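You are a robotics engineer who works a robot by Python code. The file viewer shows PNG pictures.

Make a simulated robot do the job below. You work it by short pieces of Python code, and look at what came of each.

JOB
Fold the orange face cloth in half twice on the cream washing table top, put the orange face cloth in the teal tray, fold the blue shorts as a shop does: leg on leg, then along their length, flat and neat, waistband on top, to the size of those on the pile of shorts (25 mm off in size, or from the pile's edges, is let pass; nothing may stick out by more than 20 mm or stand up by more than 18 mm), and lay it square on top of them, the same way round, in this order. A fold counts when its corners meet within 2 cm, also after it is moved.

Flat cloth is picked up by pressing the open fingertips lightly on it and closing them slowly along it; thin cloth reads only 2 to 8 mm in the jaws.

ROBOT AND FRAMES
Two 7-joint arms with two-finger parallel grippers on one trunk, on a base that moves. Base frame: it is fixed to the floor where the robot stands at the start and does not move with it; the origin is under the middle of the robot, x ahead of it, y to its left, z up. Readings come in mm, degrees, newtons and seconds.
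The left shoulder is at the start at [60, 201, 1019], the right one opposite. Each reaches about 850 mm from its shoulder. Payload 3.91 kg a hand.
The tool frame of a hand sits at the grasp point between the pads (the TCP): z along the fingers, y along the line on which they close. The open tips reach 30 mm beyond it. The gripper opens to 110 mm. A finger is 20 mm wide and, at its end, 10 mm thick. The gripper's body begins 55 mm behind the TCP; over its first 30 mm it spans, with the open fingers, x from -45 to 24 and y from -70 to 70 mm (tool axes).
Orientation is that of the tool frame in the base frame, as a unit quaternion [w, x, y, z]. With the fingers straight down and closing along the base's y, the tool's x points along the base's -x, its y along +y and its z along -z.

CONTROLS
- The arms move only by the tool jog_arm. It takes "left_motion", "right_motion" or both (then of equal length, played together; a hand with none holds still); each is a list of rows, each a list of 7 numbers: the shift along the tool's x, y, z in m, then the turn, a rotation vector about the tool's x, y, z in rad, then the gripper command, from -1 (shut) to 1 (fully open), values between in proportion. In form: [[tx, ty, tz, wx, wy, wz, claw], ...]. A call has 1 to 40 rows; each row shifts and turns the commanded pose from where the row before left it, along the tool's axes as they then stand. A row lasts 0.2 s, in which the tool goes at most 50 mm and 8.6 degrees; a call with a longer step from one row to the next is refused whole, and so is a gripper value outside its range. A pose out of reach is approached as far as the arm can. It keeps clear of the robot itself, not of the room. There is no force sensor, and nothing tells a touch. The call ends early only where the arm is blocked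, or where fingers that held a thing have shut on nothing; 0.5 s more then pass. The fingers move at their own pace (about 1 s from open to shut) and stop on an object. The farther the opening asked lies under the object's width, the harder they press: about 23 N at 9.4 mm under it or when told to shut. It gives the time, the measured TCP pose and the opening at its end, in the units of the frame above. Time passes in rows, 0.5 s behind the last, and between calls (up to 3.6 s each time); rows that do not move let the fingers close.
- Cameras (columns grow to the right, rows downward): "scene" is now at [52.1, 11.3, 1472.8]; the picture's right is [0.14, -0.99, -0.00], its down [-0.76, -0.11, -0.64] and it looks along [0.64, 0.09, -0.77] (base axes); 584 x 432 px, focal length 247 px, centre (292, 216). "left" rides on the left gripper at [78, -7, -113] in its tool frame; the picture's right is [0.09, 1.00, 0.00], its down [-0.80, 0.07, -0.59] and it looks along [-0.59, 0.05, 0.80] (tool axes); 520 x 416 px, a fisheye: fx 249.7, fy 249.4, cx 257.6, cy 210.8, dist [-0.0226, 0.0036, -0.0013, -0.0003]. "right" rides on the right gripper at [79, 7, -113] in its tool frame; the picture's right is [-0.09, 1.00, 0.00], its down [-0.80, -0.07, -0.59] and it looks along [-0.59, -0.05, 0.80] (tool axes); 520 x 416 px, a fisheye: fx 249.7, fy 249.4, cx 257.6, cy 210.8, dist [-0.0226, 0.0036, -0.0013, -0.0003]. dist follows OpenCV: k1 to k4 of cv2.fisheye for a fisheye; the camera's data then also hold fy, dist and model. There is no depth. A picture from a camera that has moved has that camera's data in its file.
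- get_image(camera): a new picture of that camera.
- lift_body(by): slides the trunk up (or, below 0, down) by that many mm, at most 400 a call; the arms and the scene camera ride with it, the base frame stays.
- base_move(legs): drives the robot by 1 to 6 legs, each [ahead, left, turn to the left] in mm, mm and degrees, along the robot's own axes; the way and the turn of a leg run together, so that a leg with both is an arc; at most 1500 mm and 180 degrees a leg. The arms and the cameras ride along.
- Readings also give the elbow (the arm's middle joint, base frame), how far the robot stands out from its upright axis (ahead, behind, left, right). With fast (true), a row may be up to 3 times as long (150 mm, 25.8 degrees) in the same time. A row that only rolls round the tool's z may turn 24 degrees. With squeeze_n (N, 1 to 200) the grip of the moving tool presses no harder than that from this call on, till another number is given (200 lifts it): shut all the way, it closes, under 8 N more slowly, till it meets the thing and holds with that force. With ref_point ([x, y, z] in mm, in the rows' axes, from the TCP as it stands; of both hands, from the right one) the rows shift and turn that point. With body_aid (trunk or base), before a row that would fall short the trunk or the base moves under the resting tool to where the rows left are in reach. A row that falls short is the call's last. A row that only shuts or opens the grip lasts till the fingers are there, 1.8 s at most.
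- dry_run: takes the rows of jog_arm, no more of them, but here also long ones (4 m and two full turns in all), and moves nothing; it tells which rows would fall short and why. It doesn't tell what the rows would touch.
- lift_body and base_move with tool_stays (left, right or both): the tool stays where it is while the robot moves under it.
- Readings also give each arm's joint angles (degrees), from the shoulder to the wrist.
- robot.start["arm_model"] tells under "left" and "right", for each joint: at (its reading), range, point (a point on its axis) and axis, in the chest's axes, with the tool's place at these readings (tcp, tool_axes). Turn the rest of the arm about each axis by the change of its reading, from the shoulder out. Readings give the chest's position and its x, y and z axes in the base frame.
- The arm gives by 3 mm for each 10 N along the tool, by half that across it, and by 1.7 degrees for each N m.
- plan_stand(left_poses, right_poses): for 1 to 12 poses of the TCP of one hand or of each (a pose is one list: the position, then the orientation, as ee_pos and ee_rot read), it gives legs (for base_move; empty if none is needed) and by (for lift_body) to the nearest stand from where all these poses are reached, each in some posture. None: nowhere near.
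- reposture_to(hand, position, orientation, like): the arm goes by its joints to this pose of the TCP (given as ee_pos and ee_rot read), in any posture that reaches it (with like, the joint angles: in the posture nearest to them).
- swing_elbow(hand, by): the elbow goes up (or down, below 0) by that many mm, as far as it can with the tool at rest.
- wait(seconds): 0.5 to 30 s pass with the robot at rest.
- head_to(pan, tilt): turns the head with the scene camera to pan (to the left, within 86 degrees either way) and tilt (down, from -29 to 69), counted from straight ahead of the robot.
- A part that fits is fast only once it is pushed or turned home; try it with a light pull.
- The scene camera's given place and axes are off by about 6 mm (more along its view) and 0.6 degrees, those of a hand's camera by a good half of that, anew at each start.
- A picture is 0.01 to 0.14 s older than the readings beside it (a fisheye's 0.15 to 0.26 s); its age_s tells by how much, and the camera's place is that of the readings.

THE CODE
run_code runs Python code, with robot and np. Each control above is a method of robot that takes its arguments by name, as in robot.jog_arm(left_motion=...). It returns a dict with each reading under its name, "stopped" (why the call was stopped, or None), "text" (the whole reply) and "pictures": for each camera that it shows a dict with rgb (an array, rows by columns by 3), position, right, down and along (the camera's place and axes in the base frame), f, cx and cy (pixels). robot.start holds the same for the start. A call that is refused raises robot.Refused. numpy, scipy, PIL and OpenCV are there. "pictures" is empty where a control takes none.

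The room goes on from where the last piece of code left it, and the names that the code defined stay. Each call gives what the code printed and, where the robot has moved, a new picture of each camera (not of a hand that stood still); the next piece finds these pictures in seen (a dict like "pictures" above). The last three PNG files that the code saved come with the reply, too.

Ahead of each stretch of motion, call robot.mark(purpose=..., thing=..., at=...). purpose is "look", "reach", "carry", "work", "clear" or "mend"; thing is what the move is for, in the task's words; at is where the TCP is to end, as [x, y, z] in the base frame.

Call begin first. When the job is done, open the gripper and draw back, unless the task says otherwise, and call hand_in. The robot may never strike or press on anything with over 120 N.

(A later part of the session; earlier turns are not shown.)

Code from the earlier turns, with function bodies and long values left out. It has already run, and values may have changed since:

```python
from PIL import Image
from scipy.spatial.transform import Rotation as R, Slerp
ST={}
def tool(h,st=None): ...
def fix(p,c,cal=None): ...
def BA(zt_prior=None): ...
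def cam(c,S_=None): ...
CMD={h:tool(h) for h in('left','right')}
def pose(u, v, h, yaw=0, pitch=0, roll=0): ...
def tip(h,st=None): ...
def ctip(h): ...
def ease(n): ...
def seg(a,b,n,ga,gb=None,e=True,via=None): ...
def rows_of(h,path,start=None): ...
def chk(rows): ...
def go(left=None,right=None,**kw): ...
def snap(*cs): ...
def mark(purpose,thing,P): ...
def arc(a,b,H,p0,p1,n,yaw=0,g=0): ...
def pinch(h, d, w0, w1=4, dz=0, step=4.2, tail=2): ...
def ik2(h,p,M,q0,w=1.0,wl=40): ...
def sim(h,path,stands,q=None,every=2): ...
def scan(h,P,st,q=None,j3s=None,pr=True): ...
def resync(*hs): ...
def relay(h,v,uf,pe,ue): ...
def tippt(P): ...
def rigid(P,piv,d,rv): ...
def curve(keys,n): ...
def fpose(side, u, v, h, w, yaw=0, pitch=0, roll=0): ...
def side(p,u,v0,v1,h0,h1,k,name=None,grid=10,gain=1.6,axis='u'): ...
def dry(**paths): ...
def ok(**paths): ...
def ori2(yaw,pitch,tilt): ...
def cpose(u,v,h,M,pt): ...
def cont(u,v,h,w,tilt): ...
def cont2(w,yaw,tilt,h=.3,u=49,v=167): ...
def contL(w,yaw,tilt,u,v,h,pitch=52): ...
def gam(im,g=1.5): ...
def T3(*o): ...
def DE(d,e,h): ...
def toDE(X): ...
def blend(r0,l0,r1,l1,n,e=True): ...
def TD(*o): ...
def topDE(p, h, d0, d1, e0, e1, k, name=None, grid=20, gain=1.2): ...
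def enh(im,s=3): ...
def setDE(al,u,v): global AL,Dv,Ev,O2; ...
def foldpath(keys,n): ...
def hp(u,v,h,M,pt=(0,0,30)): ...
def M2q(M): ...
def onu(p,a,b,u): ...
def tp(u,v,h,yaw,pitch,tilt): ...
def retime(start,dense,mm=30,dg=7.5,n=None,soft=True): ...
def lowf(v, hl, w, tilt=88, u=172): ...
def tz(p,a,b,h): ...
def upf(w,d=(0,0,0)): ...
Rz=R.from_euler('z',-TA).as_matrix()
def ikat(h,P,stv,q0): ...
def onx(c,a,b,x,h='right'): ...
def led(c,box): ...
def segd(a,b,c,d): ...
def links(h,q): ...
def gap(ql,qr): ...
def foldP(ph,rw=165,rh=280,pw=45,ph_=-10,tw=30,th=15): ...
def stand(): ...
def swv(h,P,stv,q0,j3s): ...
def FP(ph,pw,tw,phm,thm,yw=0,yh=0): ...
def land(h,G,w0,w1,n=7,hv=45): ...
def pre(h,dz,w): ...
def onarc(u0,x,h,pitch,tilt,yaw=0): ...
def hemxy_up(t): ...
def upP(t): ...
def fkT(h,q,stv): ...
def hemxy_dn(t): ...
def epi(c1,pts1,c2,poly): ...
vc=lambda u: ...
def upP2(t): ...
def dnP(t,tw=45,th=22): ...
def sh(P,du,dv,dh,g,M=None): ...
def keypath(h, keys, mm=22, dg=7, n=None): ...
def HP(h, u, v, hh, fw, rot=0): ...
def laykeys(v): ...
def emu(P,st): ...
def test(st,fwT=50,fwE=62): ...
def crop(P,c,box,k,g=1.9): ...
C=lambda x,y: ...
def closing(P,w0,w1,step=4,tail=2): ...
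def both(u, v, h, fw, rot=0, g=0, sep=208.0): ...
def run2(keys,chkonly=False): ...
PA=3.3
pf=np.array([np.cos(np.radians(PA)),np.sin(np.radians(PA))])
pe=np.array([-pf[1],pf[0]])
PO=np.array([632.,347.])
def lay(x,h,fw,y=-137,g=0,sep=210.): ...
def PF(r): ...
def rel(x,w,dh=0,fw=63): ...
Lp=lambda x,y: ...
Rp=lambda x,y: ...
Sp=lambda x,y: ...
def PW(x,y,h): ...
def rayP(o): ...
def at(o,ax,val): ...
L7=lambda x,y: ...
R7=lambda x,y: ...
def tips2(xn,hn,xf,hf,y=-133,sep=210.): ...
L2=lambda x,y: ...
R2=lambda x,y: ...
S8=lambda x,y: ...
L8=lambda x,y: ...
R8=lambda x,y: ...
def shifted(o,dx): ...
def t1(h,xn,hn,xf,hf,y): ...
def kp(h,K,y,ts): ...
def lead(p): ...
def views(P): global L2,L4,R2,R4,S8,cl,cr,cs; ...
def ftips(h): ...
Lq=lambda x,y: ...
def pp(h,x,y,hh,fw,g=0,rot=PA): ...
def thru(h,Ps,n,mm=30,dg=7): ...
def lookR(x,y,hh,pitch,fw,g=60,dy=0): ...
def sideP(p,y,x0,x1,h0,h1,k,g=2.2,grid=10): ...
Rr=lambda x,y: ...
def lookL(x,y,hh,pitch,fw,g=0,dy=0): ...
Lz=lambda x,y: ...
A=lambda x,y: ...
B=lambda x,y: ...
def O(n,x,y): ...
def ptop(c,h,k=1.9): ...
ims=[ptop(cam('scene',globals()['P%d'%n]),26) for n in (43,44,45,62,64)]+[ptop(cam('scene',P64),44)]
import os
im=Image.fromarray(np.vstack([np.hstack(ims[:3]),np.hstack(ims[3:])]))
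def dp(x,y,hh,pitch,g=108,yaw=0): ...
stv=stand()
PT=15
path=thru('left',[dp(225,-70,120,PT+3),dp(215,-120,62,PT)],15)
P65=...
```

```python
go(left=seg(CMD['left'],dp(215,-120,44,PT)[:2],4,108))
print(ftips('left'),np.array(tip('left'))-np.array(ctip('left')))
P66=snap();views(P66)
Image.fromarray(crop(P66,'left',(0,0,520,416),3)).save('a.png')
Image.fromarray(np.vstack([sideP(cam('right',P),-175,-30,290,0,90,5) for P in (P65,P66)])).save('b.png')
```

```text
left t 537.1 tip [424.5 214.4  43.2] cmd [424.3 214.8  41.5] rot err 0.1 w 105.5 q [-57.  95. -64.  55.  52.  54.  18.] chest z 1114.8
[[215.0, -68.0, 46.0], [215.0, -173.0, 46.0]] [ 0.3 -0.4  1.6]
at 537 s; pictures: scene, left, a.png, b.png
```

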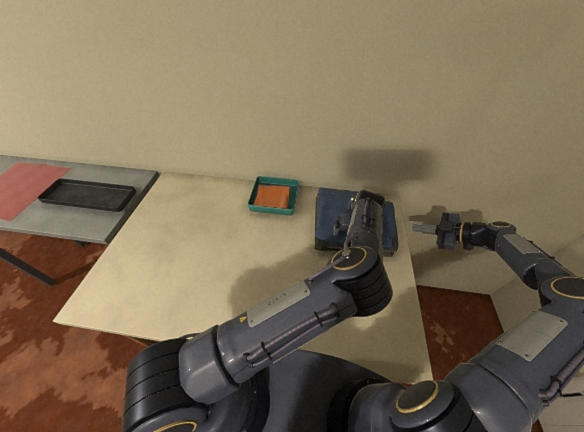

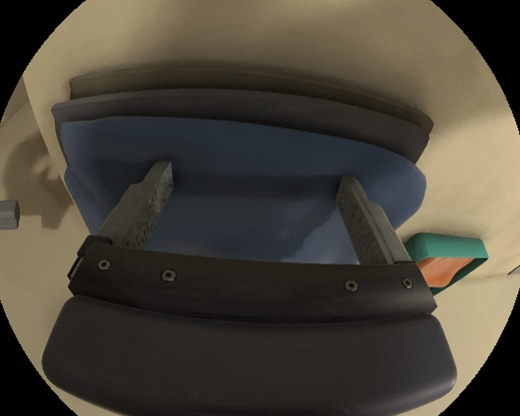

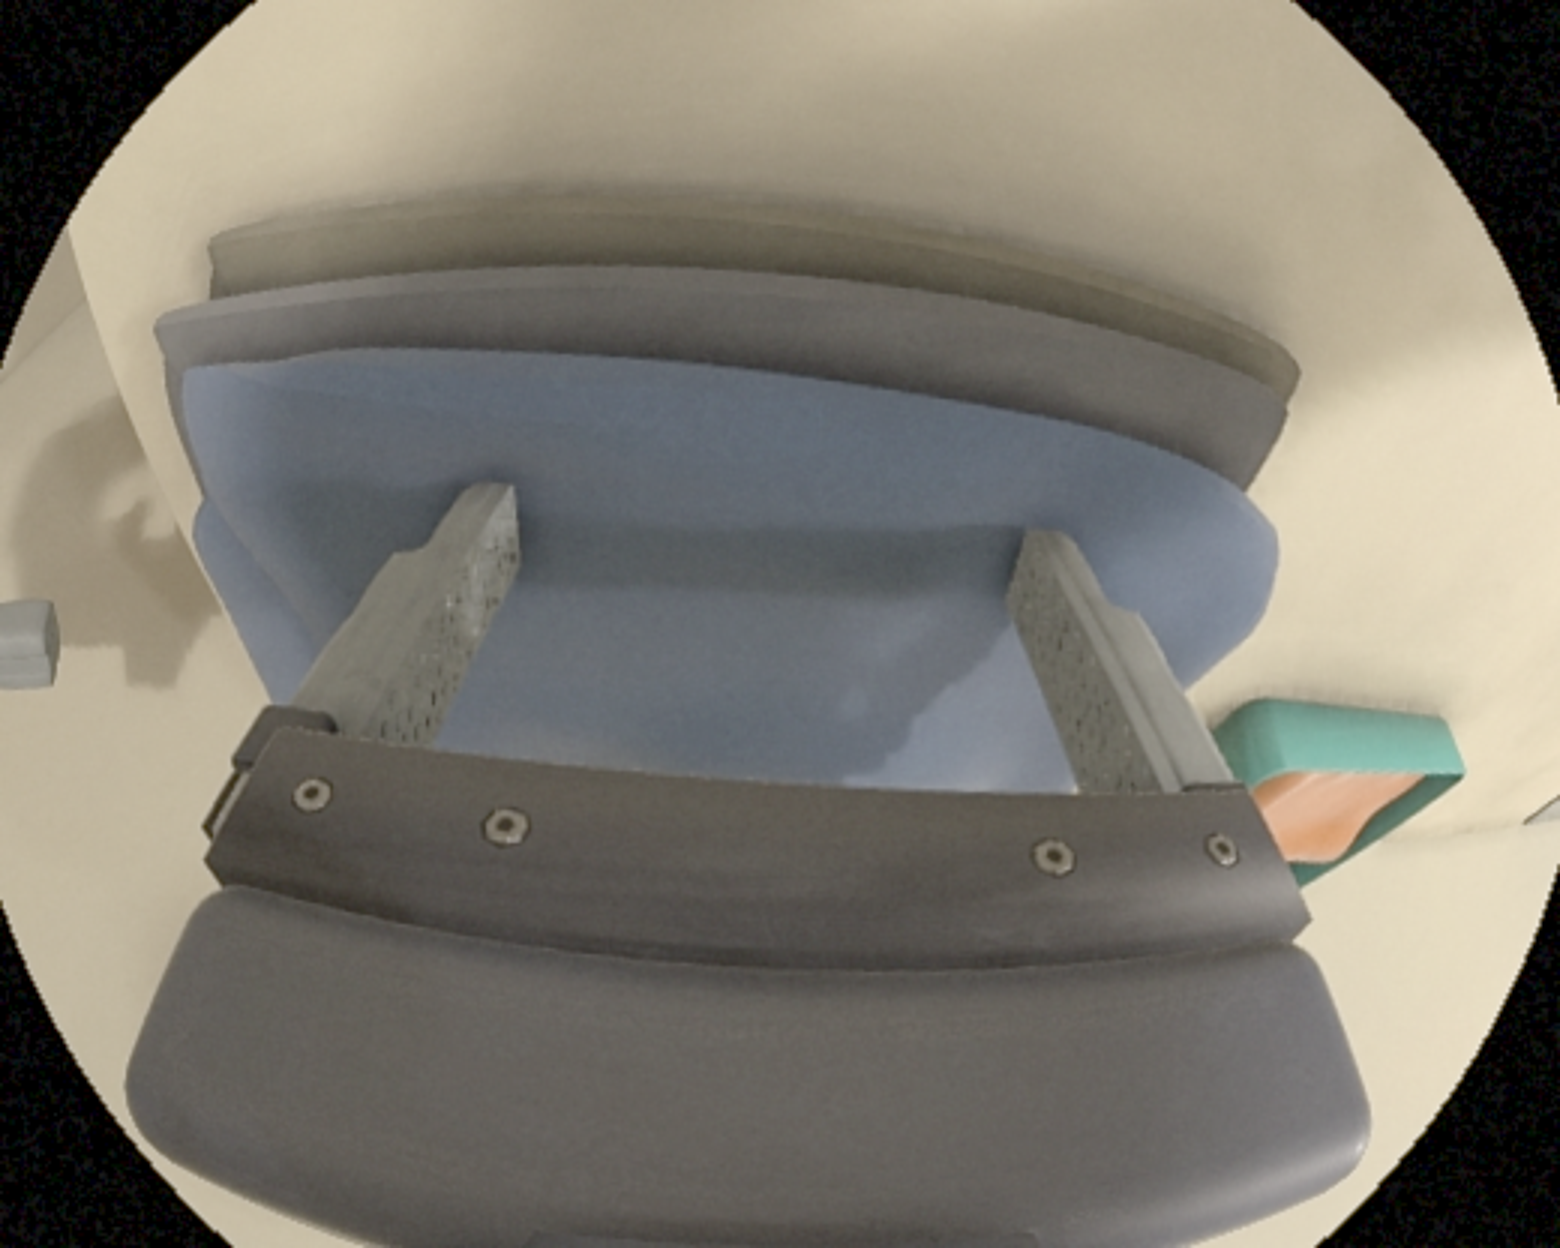

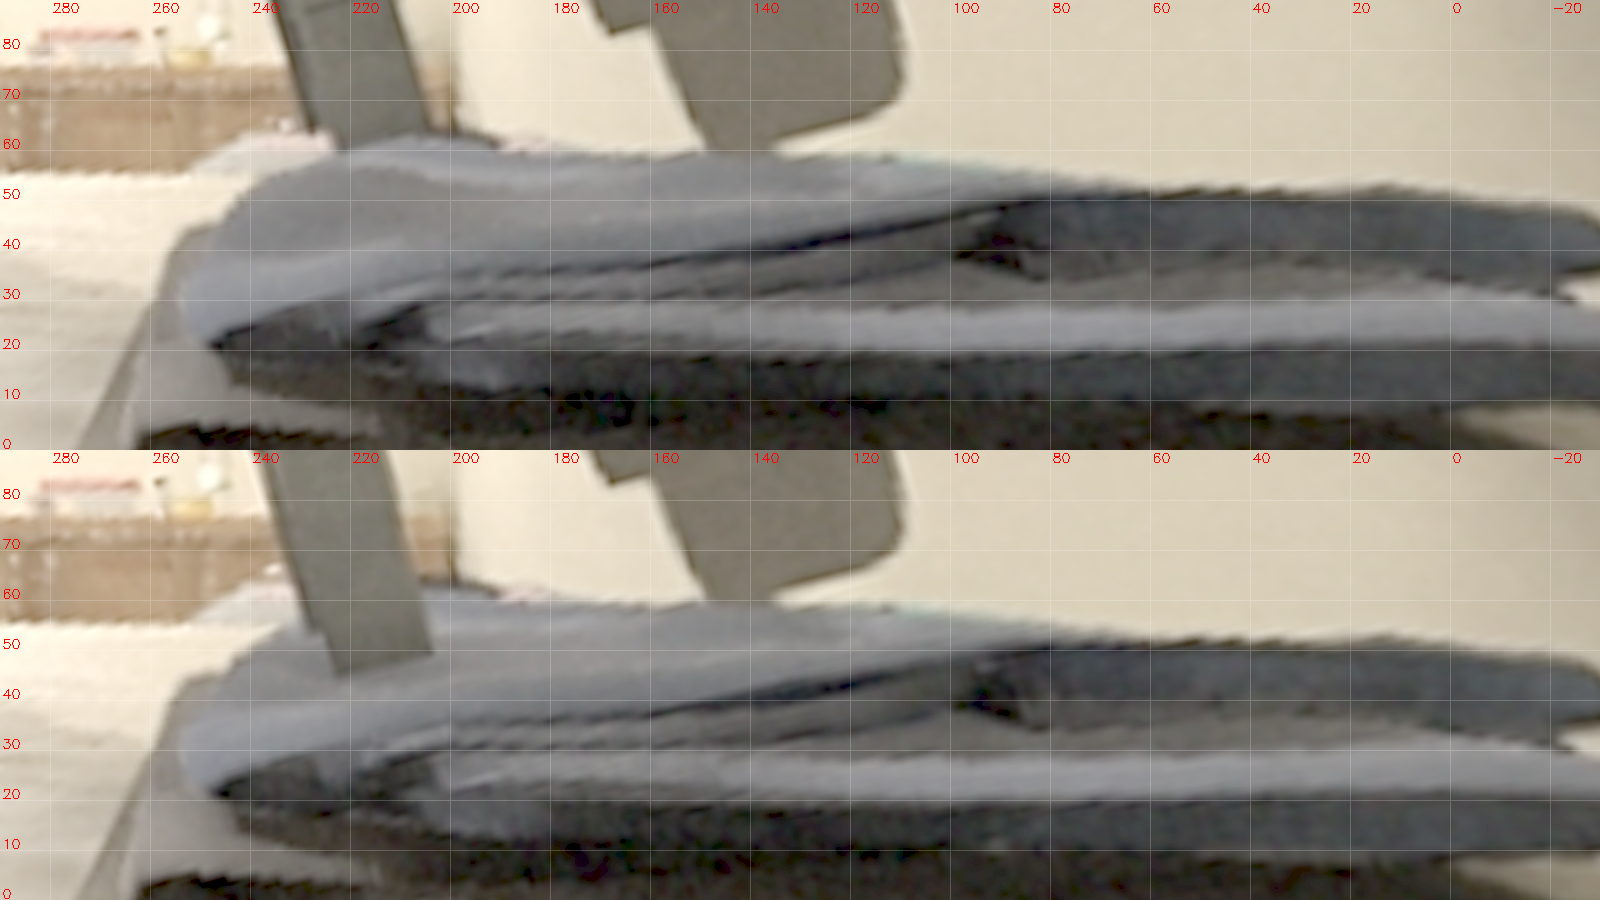

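```python
mark('mend','blue shorts (draw square on the pile)',dp(227,-120,44,PT))
go(left=seg(CMD['left'],dp(227,-120,43.7,PT)[:2],6,108))
print(ftips('left'),np.array(tip('left'))-np.array(ctip('left')))
P67=snap();views(P67)
Image.fromarray(np.hstack([ptop(cam('left',P),38,2.2) for P in (P66,P67)])).save('a.png')
Image.fromarray(np.vstack([sideP(cam('right',P),-290,-30,290,0,80,5) for P in (P66,P67)])).save('b.png')
Image.fromarray(np.hstack([ptop(cam('scene',P),42,2.2) for P in (P66,P67)])).save('c.png')
```

```text
left t 538.7 tip [412.3 213.7  41.5] cmd [412.3 214.1  41.2] rot err 0.2 w 105.5 q [-59.  94. -63.  58.  52.  53.  17.] chest z 1114.8
[[227.0, -68.0, 44.0], [227.0, -173.0, 44.0]] [-0.  -0.5  0.2]
at 539 s; pictures: scene, left, a.png, b.png, c.png
```

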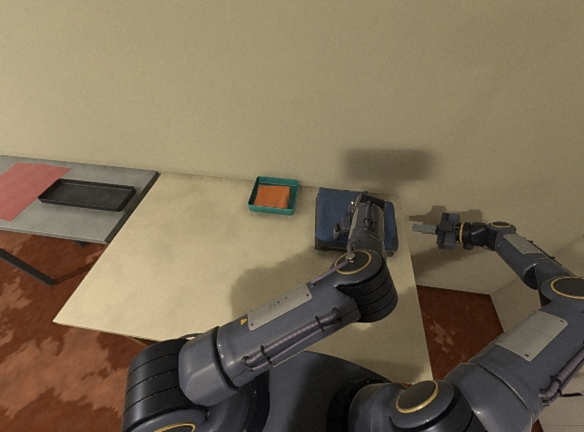

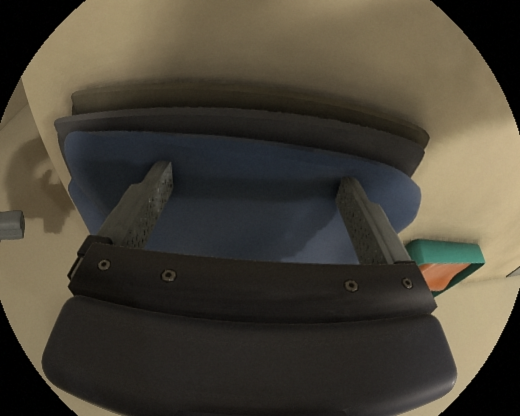

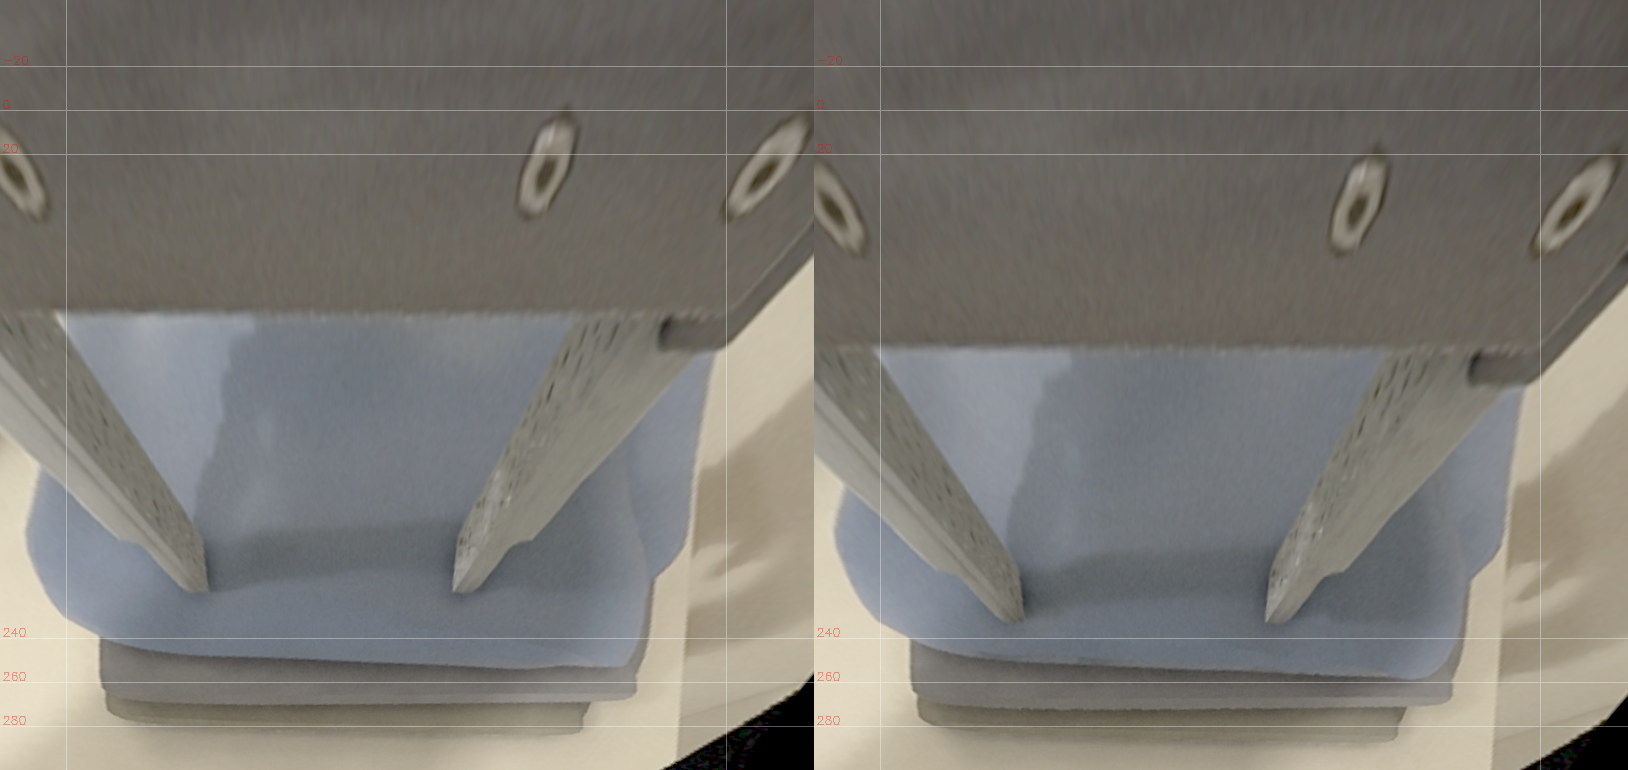

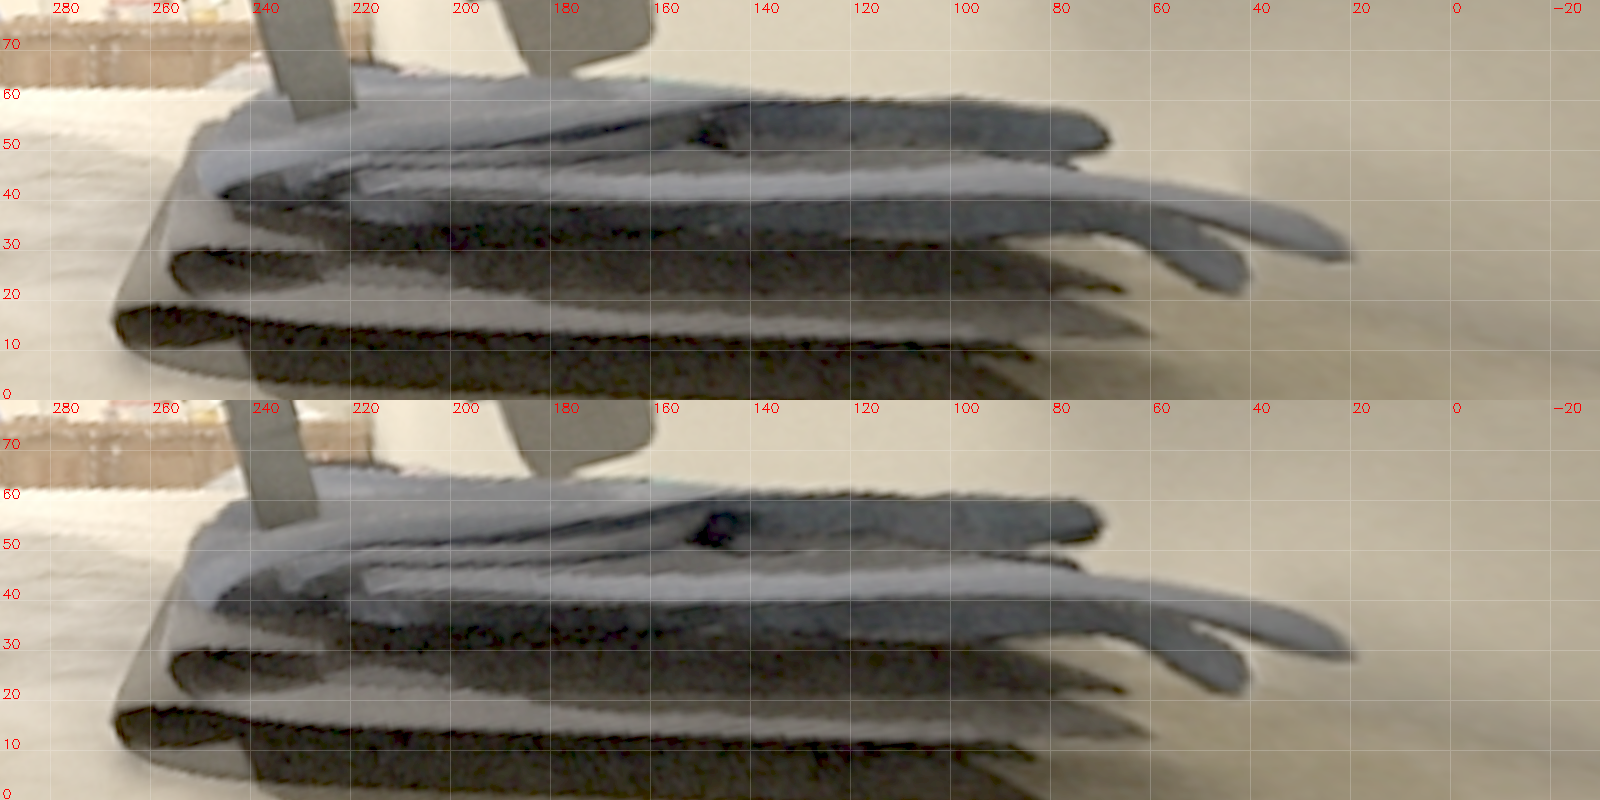

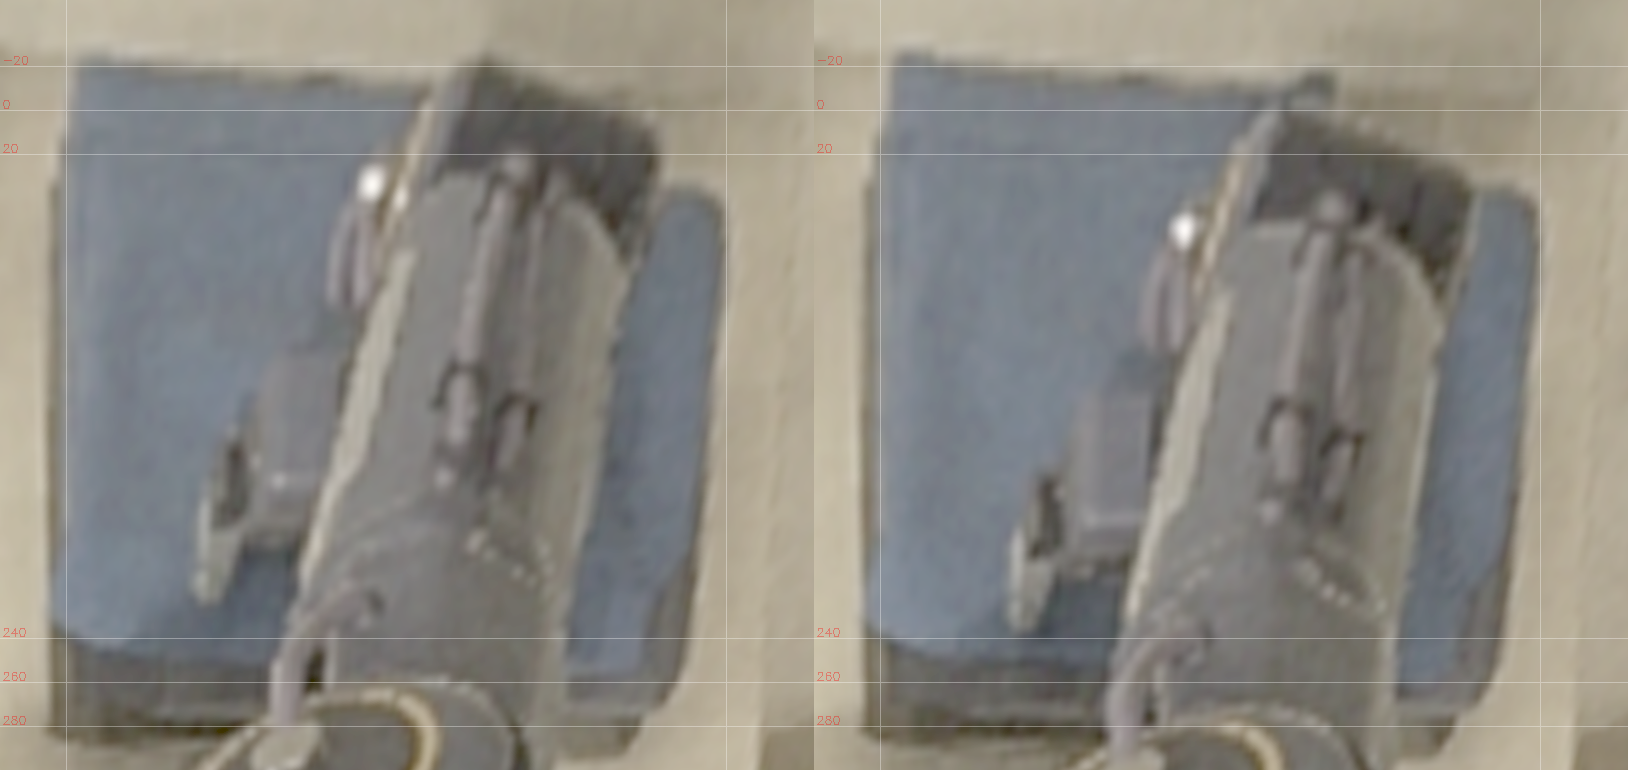

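```python
go(left=seg(CMD['left'],dp(226,-120,39.5,PT)[:2],3,108)+[dp(226,-120,39.5,PT)])
print(ftips('left'),np.array(tip('left'))-np.array(ctip('left')))
P68=snap();views(P68)
Image.fromarray(np.hstack([ptop(cam('left',P),38,2.2) for P in (P67,P68)])).save('a.png')
Image.fromarray(np.vstack([sideP(cam('right',P),-290,-30,290,0,80,5) for P in (P67,P68)])).save('b.png')
```

```text
left t 539.7 tip [413.2 214.   38.8] cmd [413.3 214.2  37. ] rot err 0.3 w 105.2 q [-59.  94. -63.  58.  52.  53.  17.] chest z 1114.8
[[226.0, -68.0, 41.0], [226.0, -173.0, 41.0]] [-0.  -0.1  1.7]
at 540 s; pictures: scene, a.png, b.png
```

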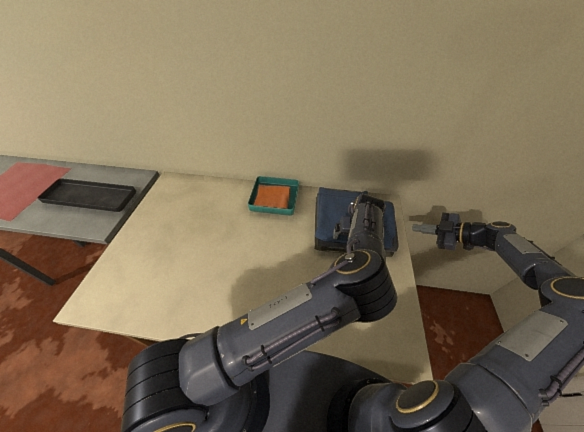

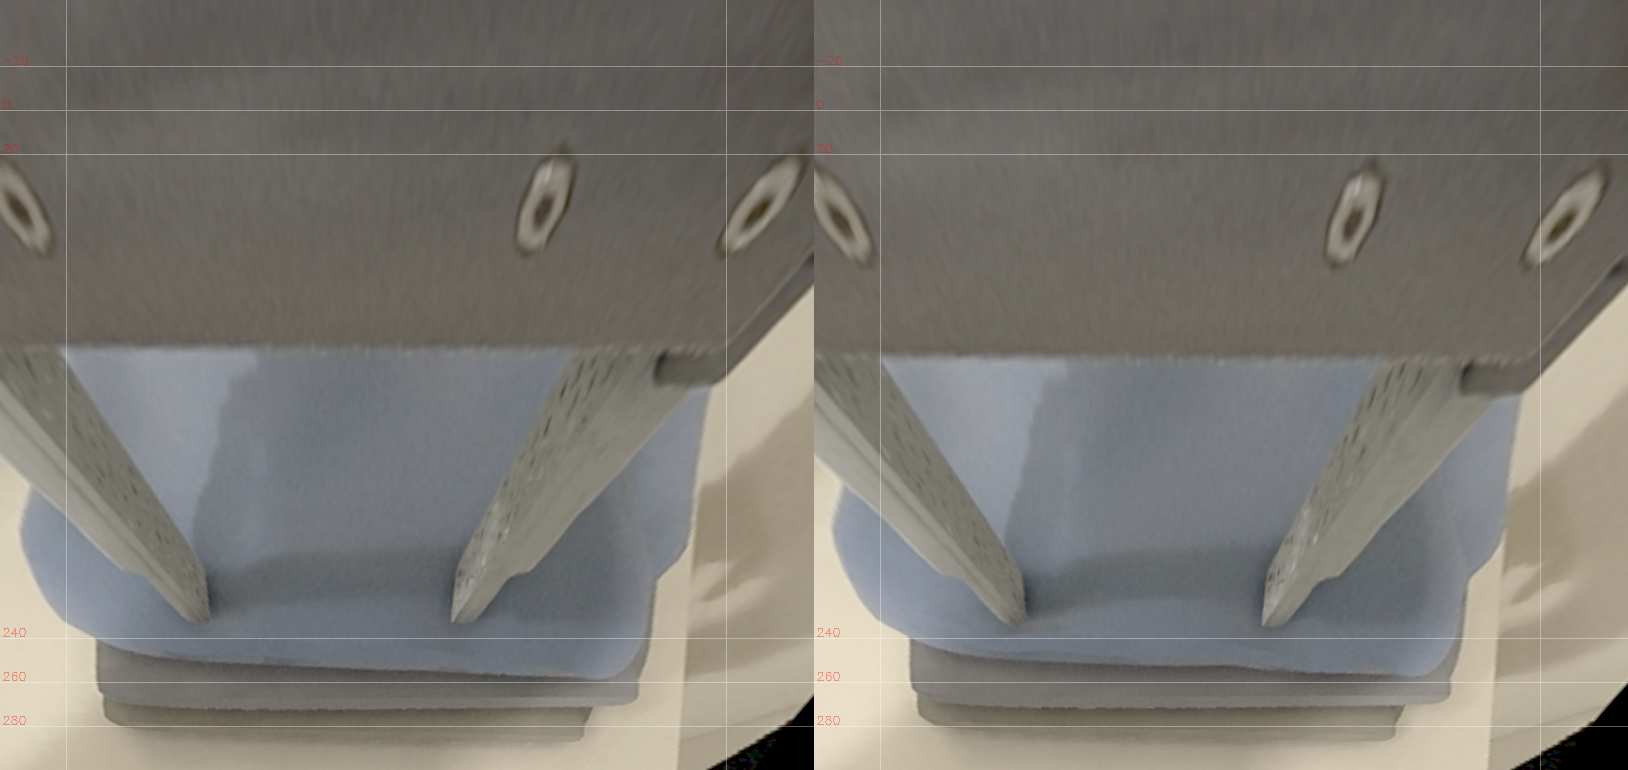

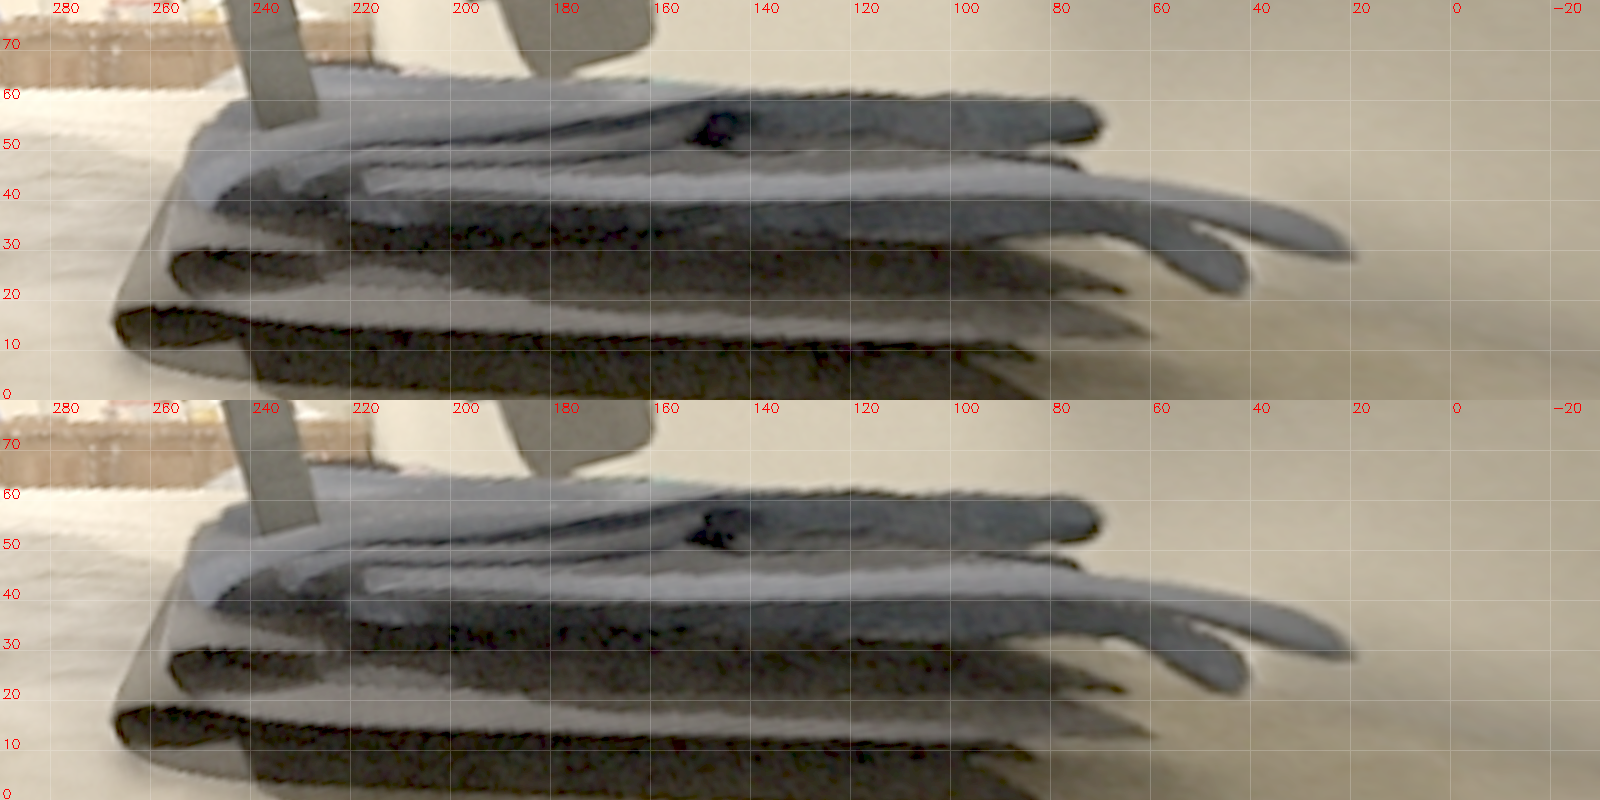

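```python
tgt=dp(231,-120,37.5,PT,yaw=2.2)
print(ftips('left'))
go(left=seg(CMD['left'],tgt[:2],5,108))
print(ftips('left'),np.array(tip('left'))-np.array(ctip('left')))
P69=snap();views(P69)
Image.fromarray(np.hstack([ptop(cam('left',P),38,2.2) for P in (P68,P69)])).save('a.png')
Image.fromarray(np.vstack([sideP(cam('right',P),-290,-30,290,0,80,5) for P in (P68,P69)])).save('b.png')
Image.fromarray(np.hstack([ptop(cam('scene',P),42,2.2) for P in (P68,P69)])).save('c.png')
```

```text
[[226.0, -68.0, 41.0], [226.0, -173.0, 41.0]]
left t 540.8 tip [409.4 213.4  37.7] cmd [408.3 213.9  35. ] rot err 0.3 w 105.2 q [-59.  95. -64.  58.  52.  53.  19.] chest z 1114.8
[[232.0, -68.0, 40.0], [228.0, -173.0, 40.0]] [ 1.1 -0.5  2.6]
at 541 s; pictures: scene, left, a.png, b.png, c.png
```

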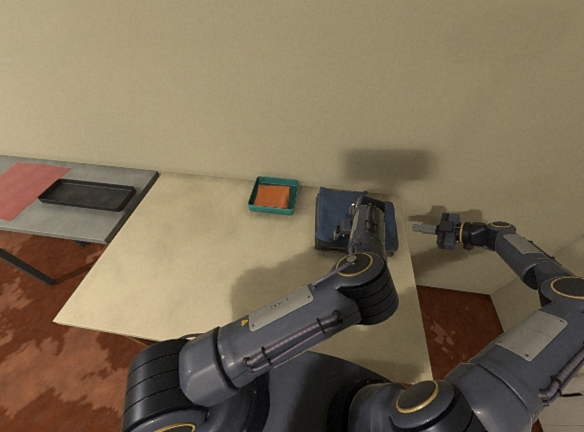

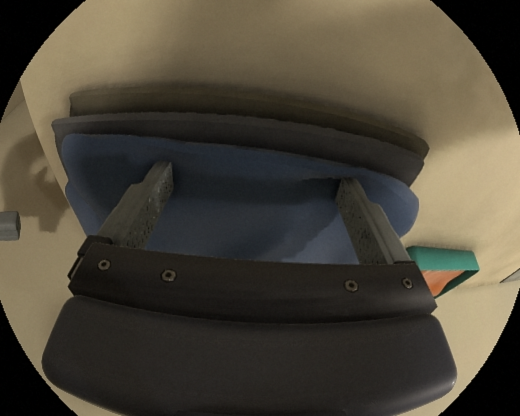

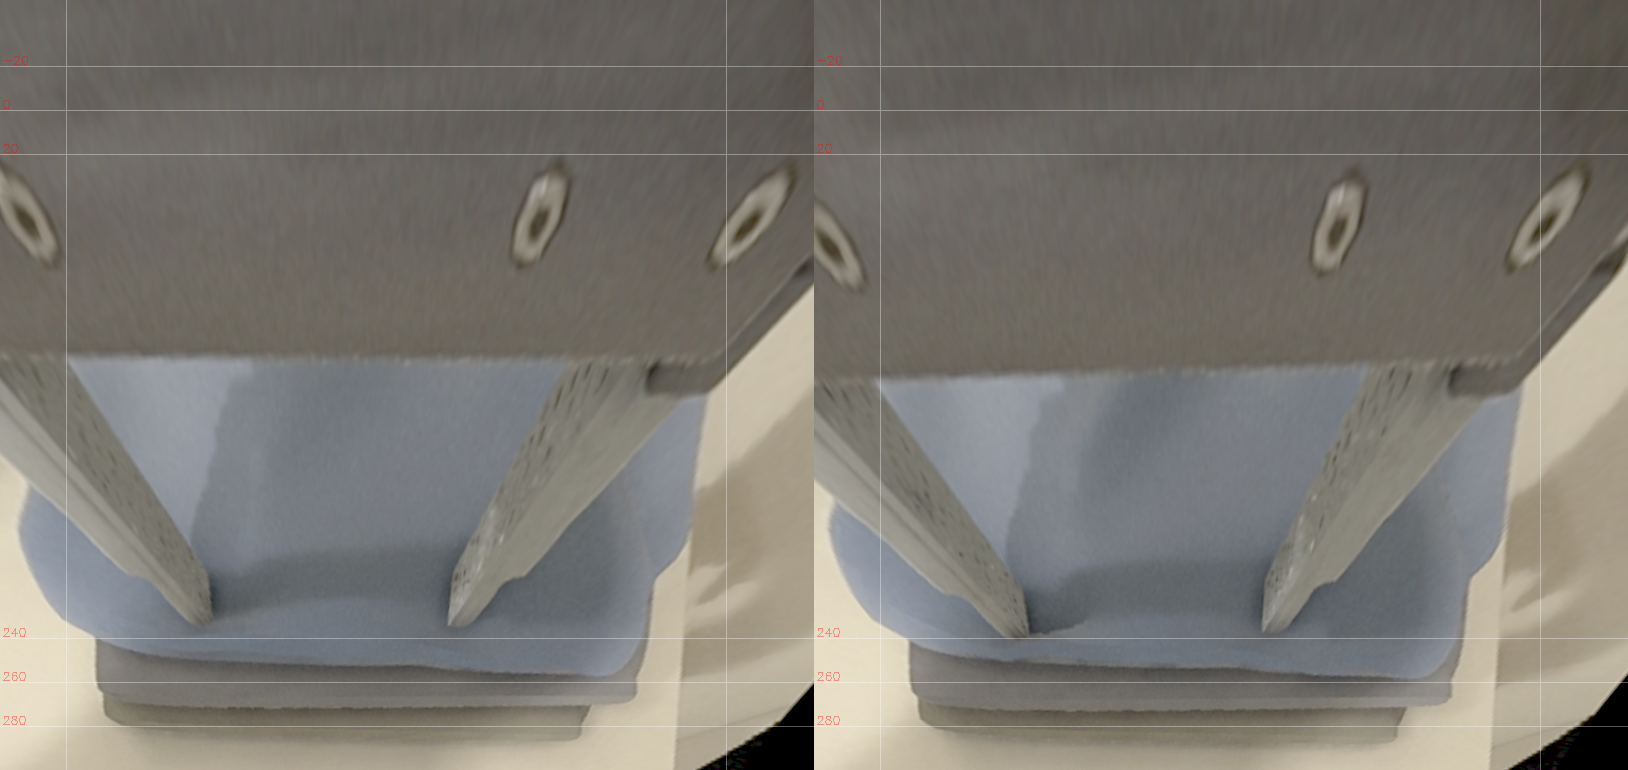

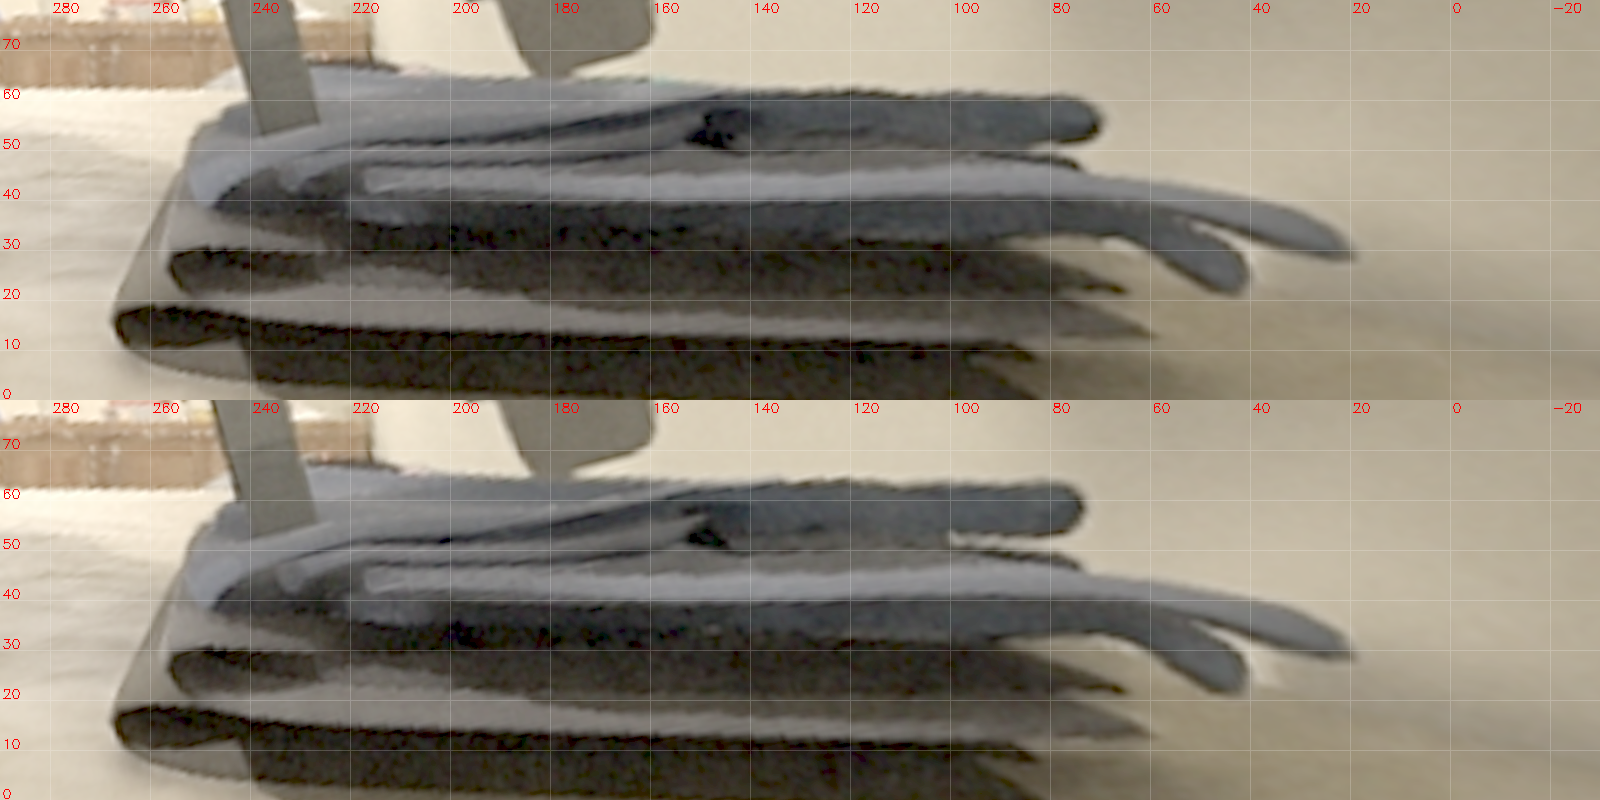

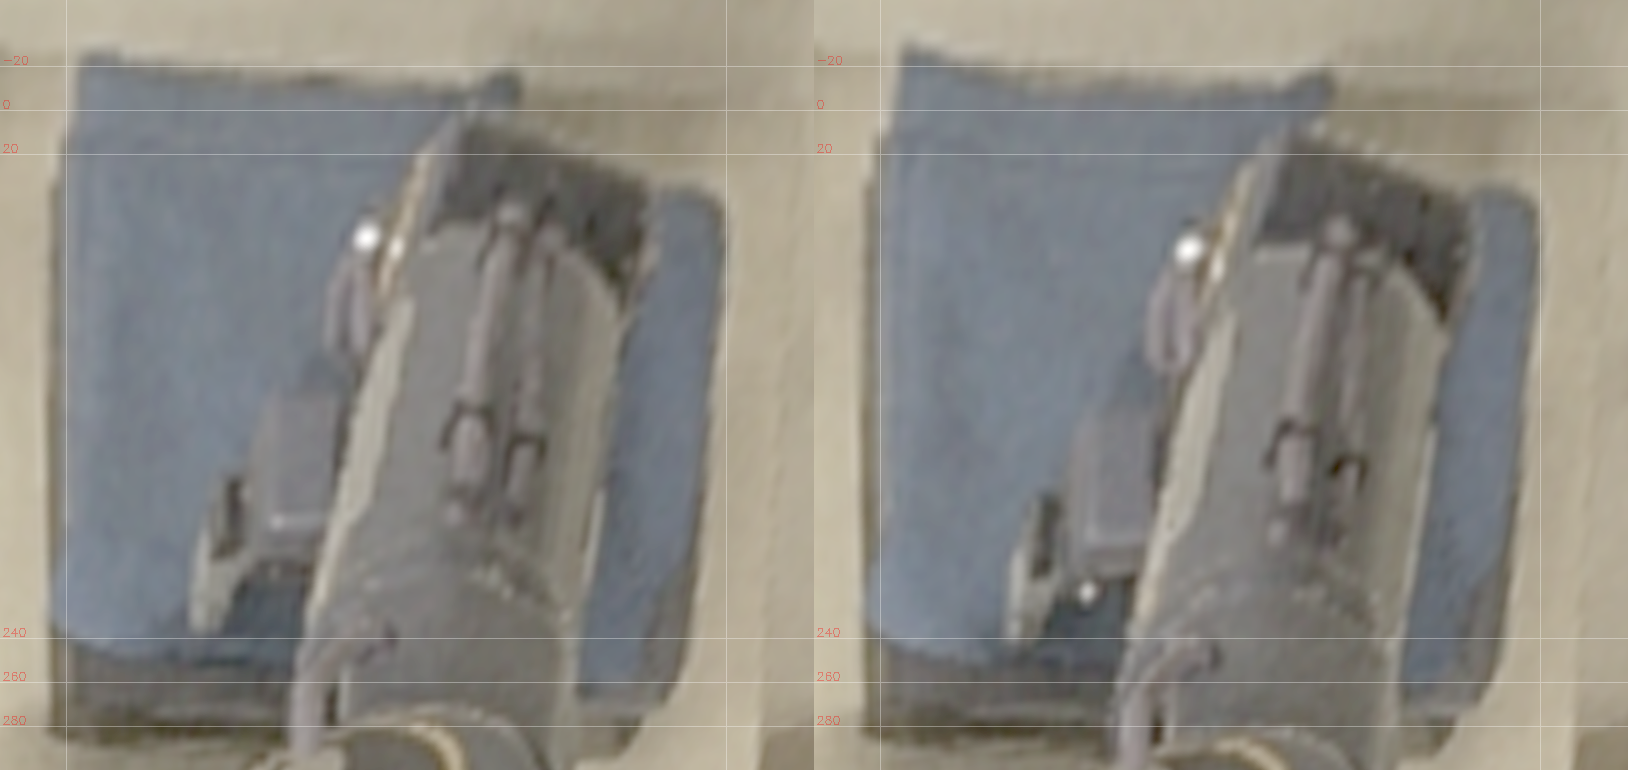

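```python
tgt=dp(222,-120,37.5,PT,yaw=0)
mark('mend','blue shorts (smooth the top layer back)',tgt)
go(left=seg(CMD['left'],tgt[:2],5,108))
print(ftips('left'),np.array(tip('left'))-np.array(ctip('left')))
P70=snap();views(P70)
Image.fromarray(np.hstack([ptop(cam('left',P),38,2.2) for P in (P66,P70)])).save('a.png')
Image.fromarray(np.vstack([sideP(cam('right',P),-290,-30,290,0,80,5) for P in (P66,P69,P70)])).save('b.png')
Image.fromarray(np.hstack([ptop(cam('scene',P),42,2.2) for P in (P66,P70)])).save('c.png')
```

```text
left t 542.3 tip [416.5 213.4  36.5] cmd [417.3 214.4  35. ] rot err 0.3 w 105.5 q [-58.  95. -63.  56.  52.  53.  18.] chest z 1114.8
[[223.0, -68.0, 39.0], [223.0, -174.0, 39.0]] [-0.8 -1.   1.4]
at 542 s; pictures: scene, left, a.png, b.png, c.png
```

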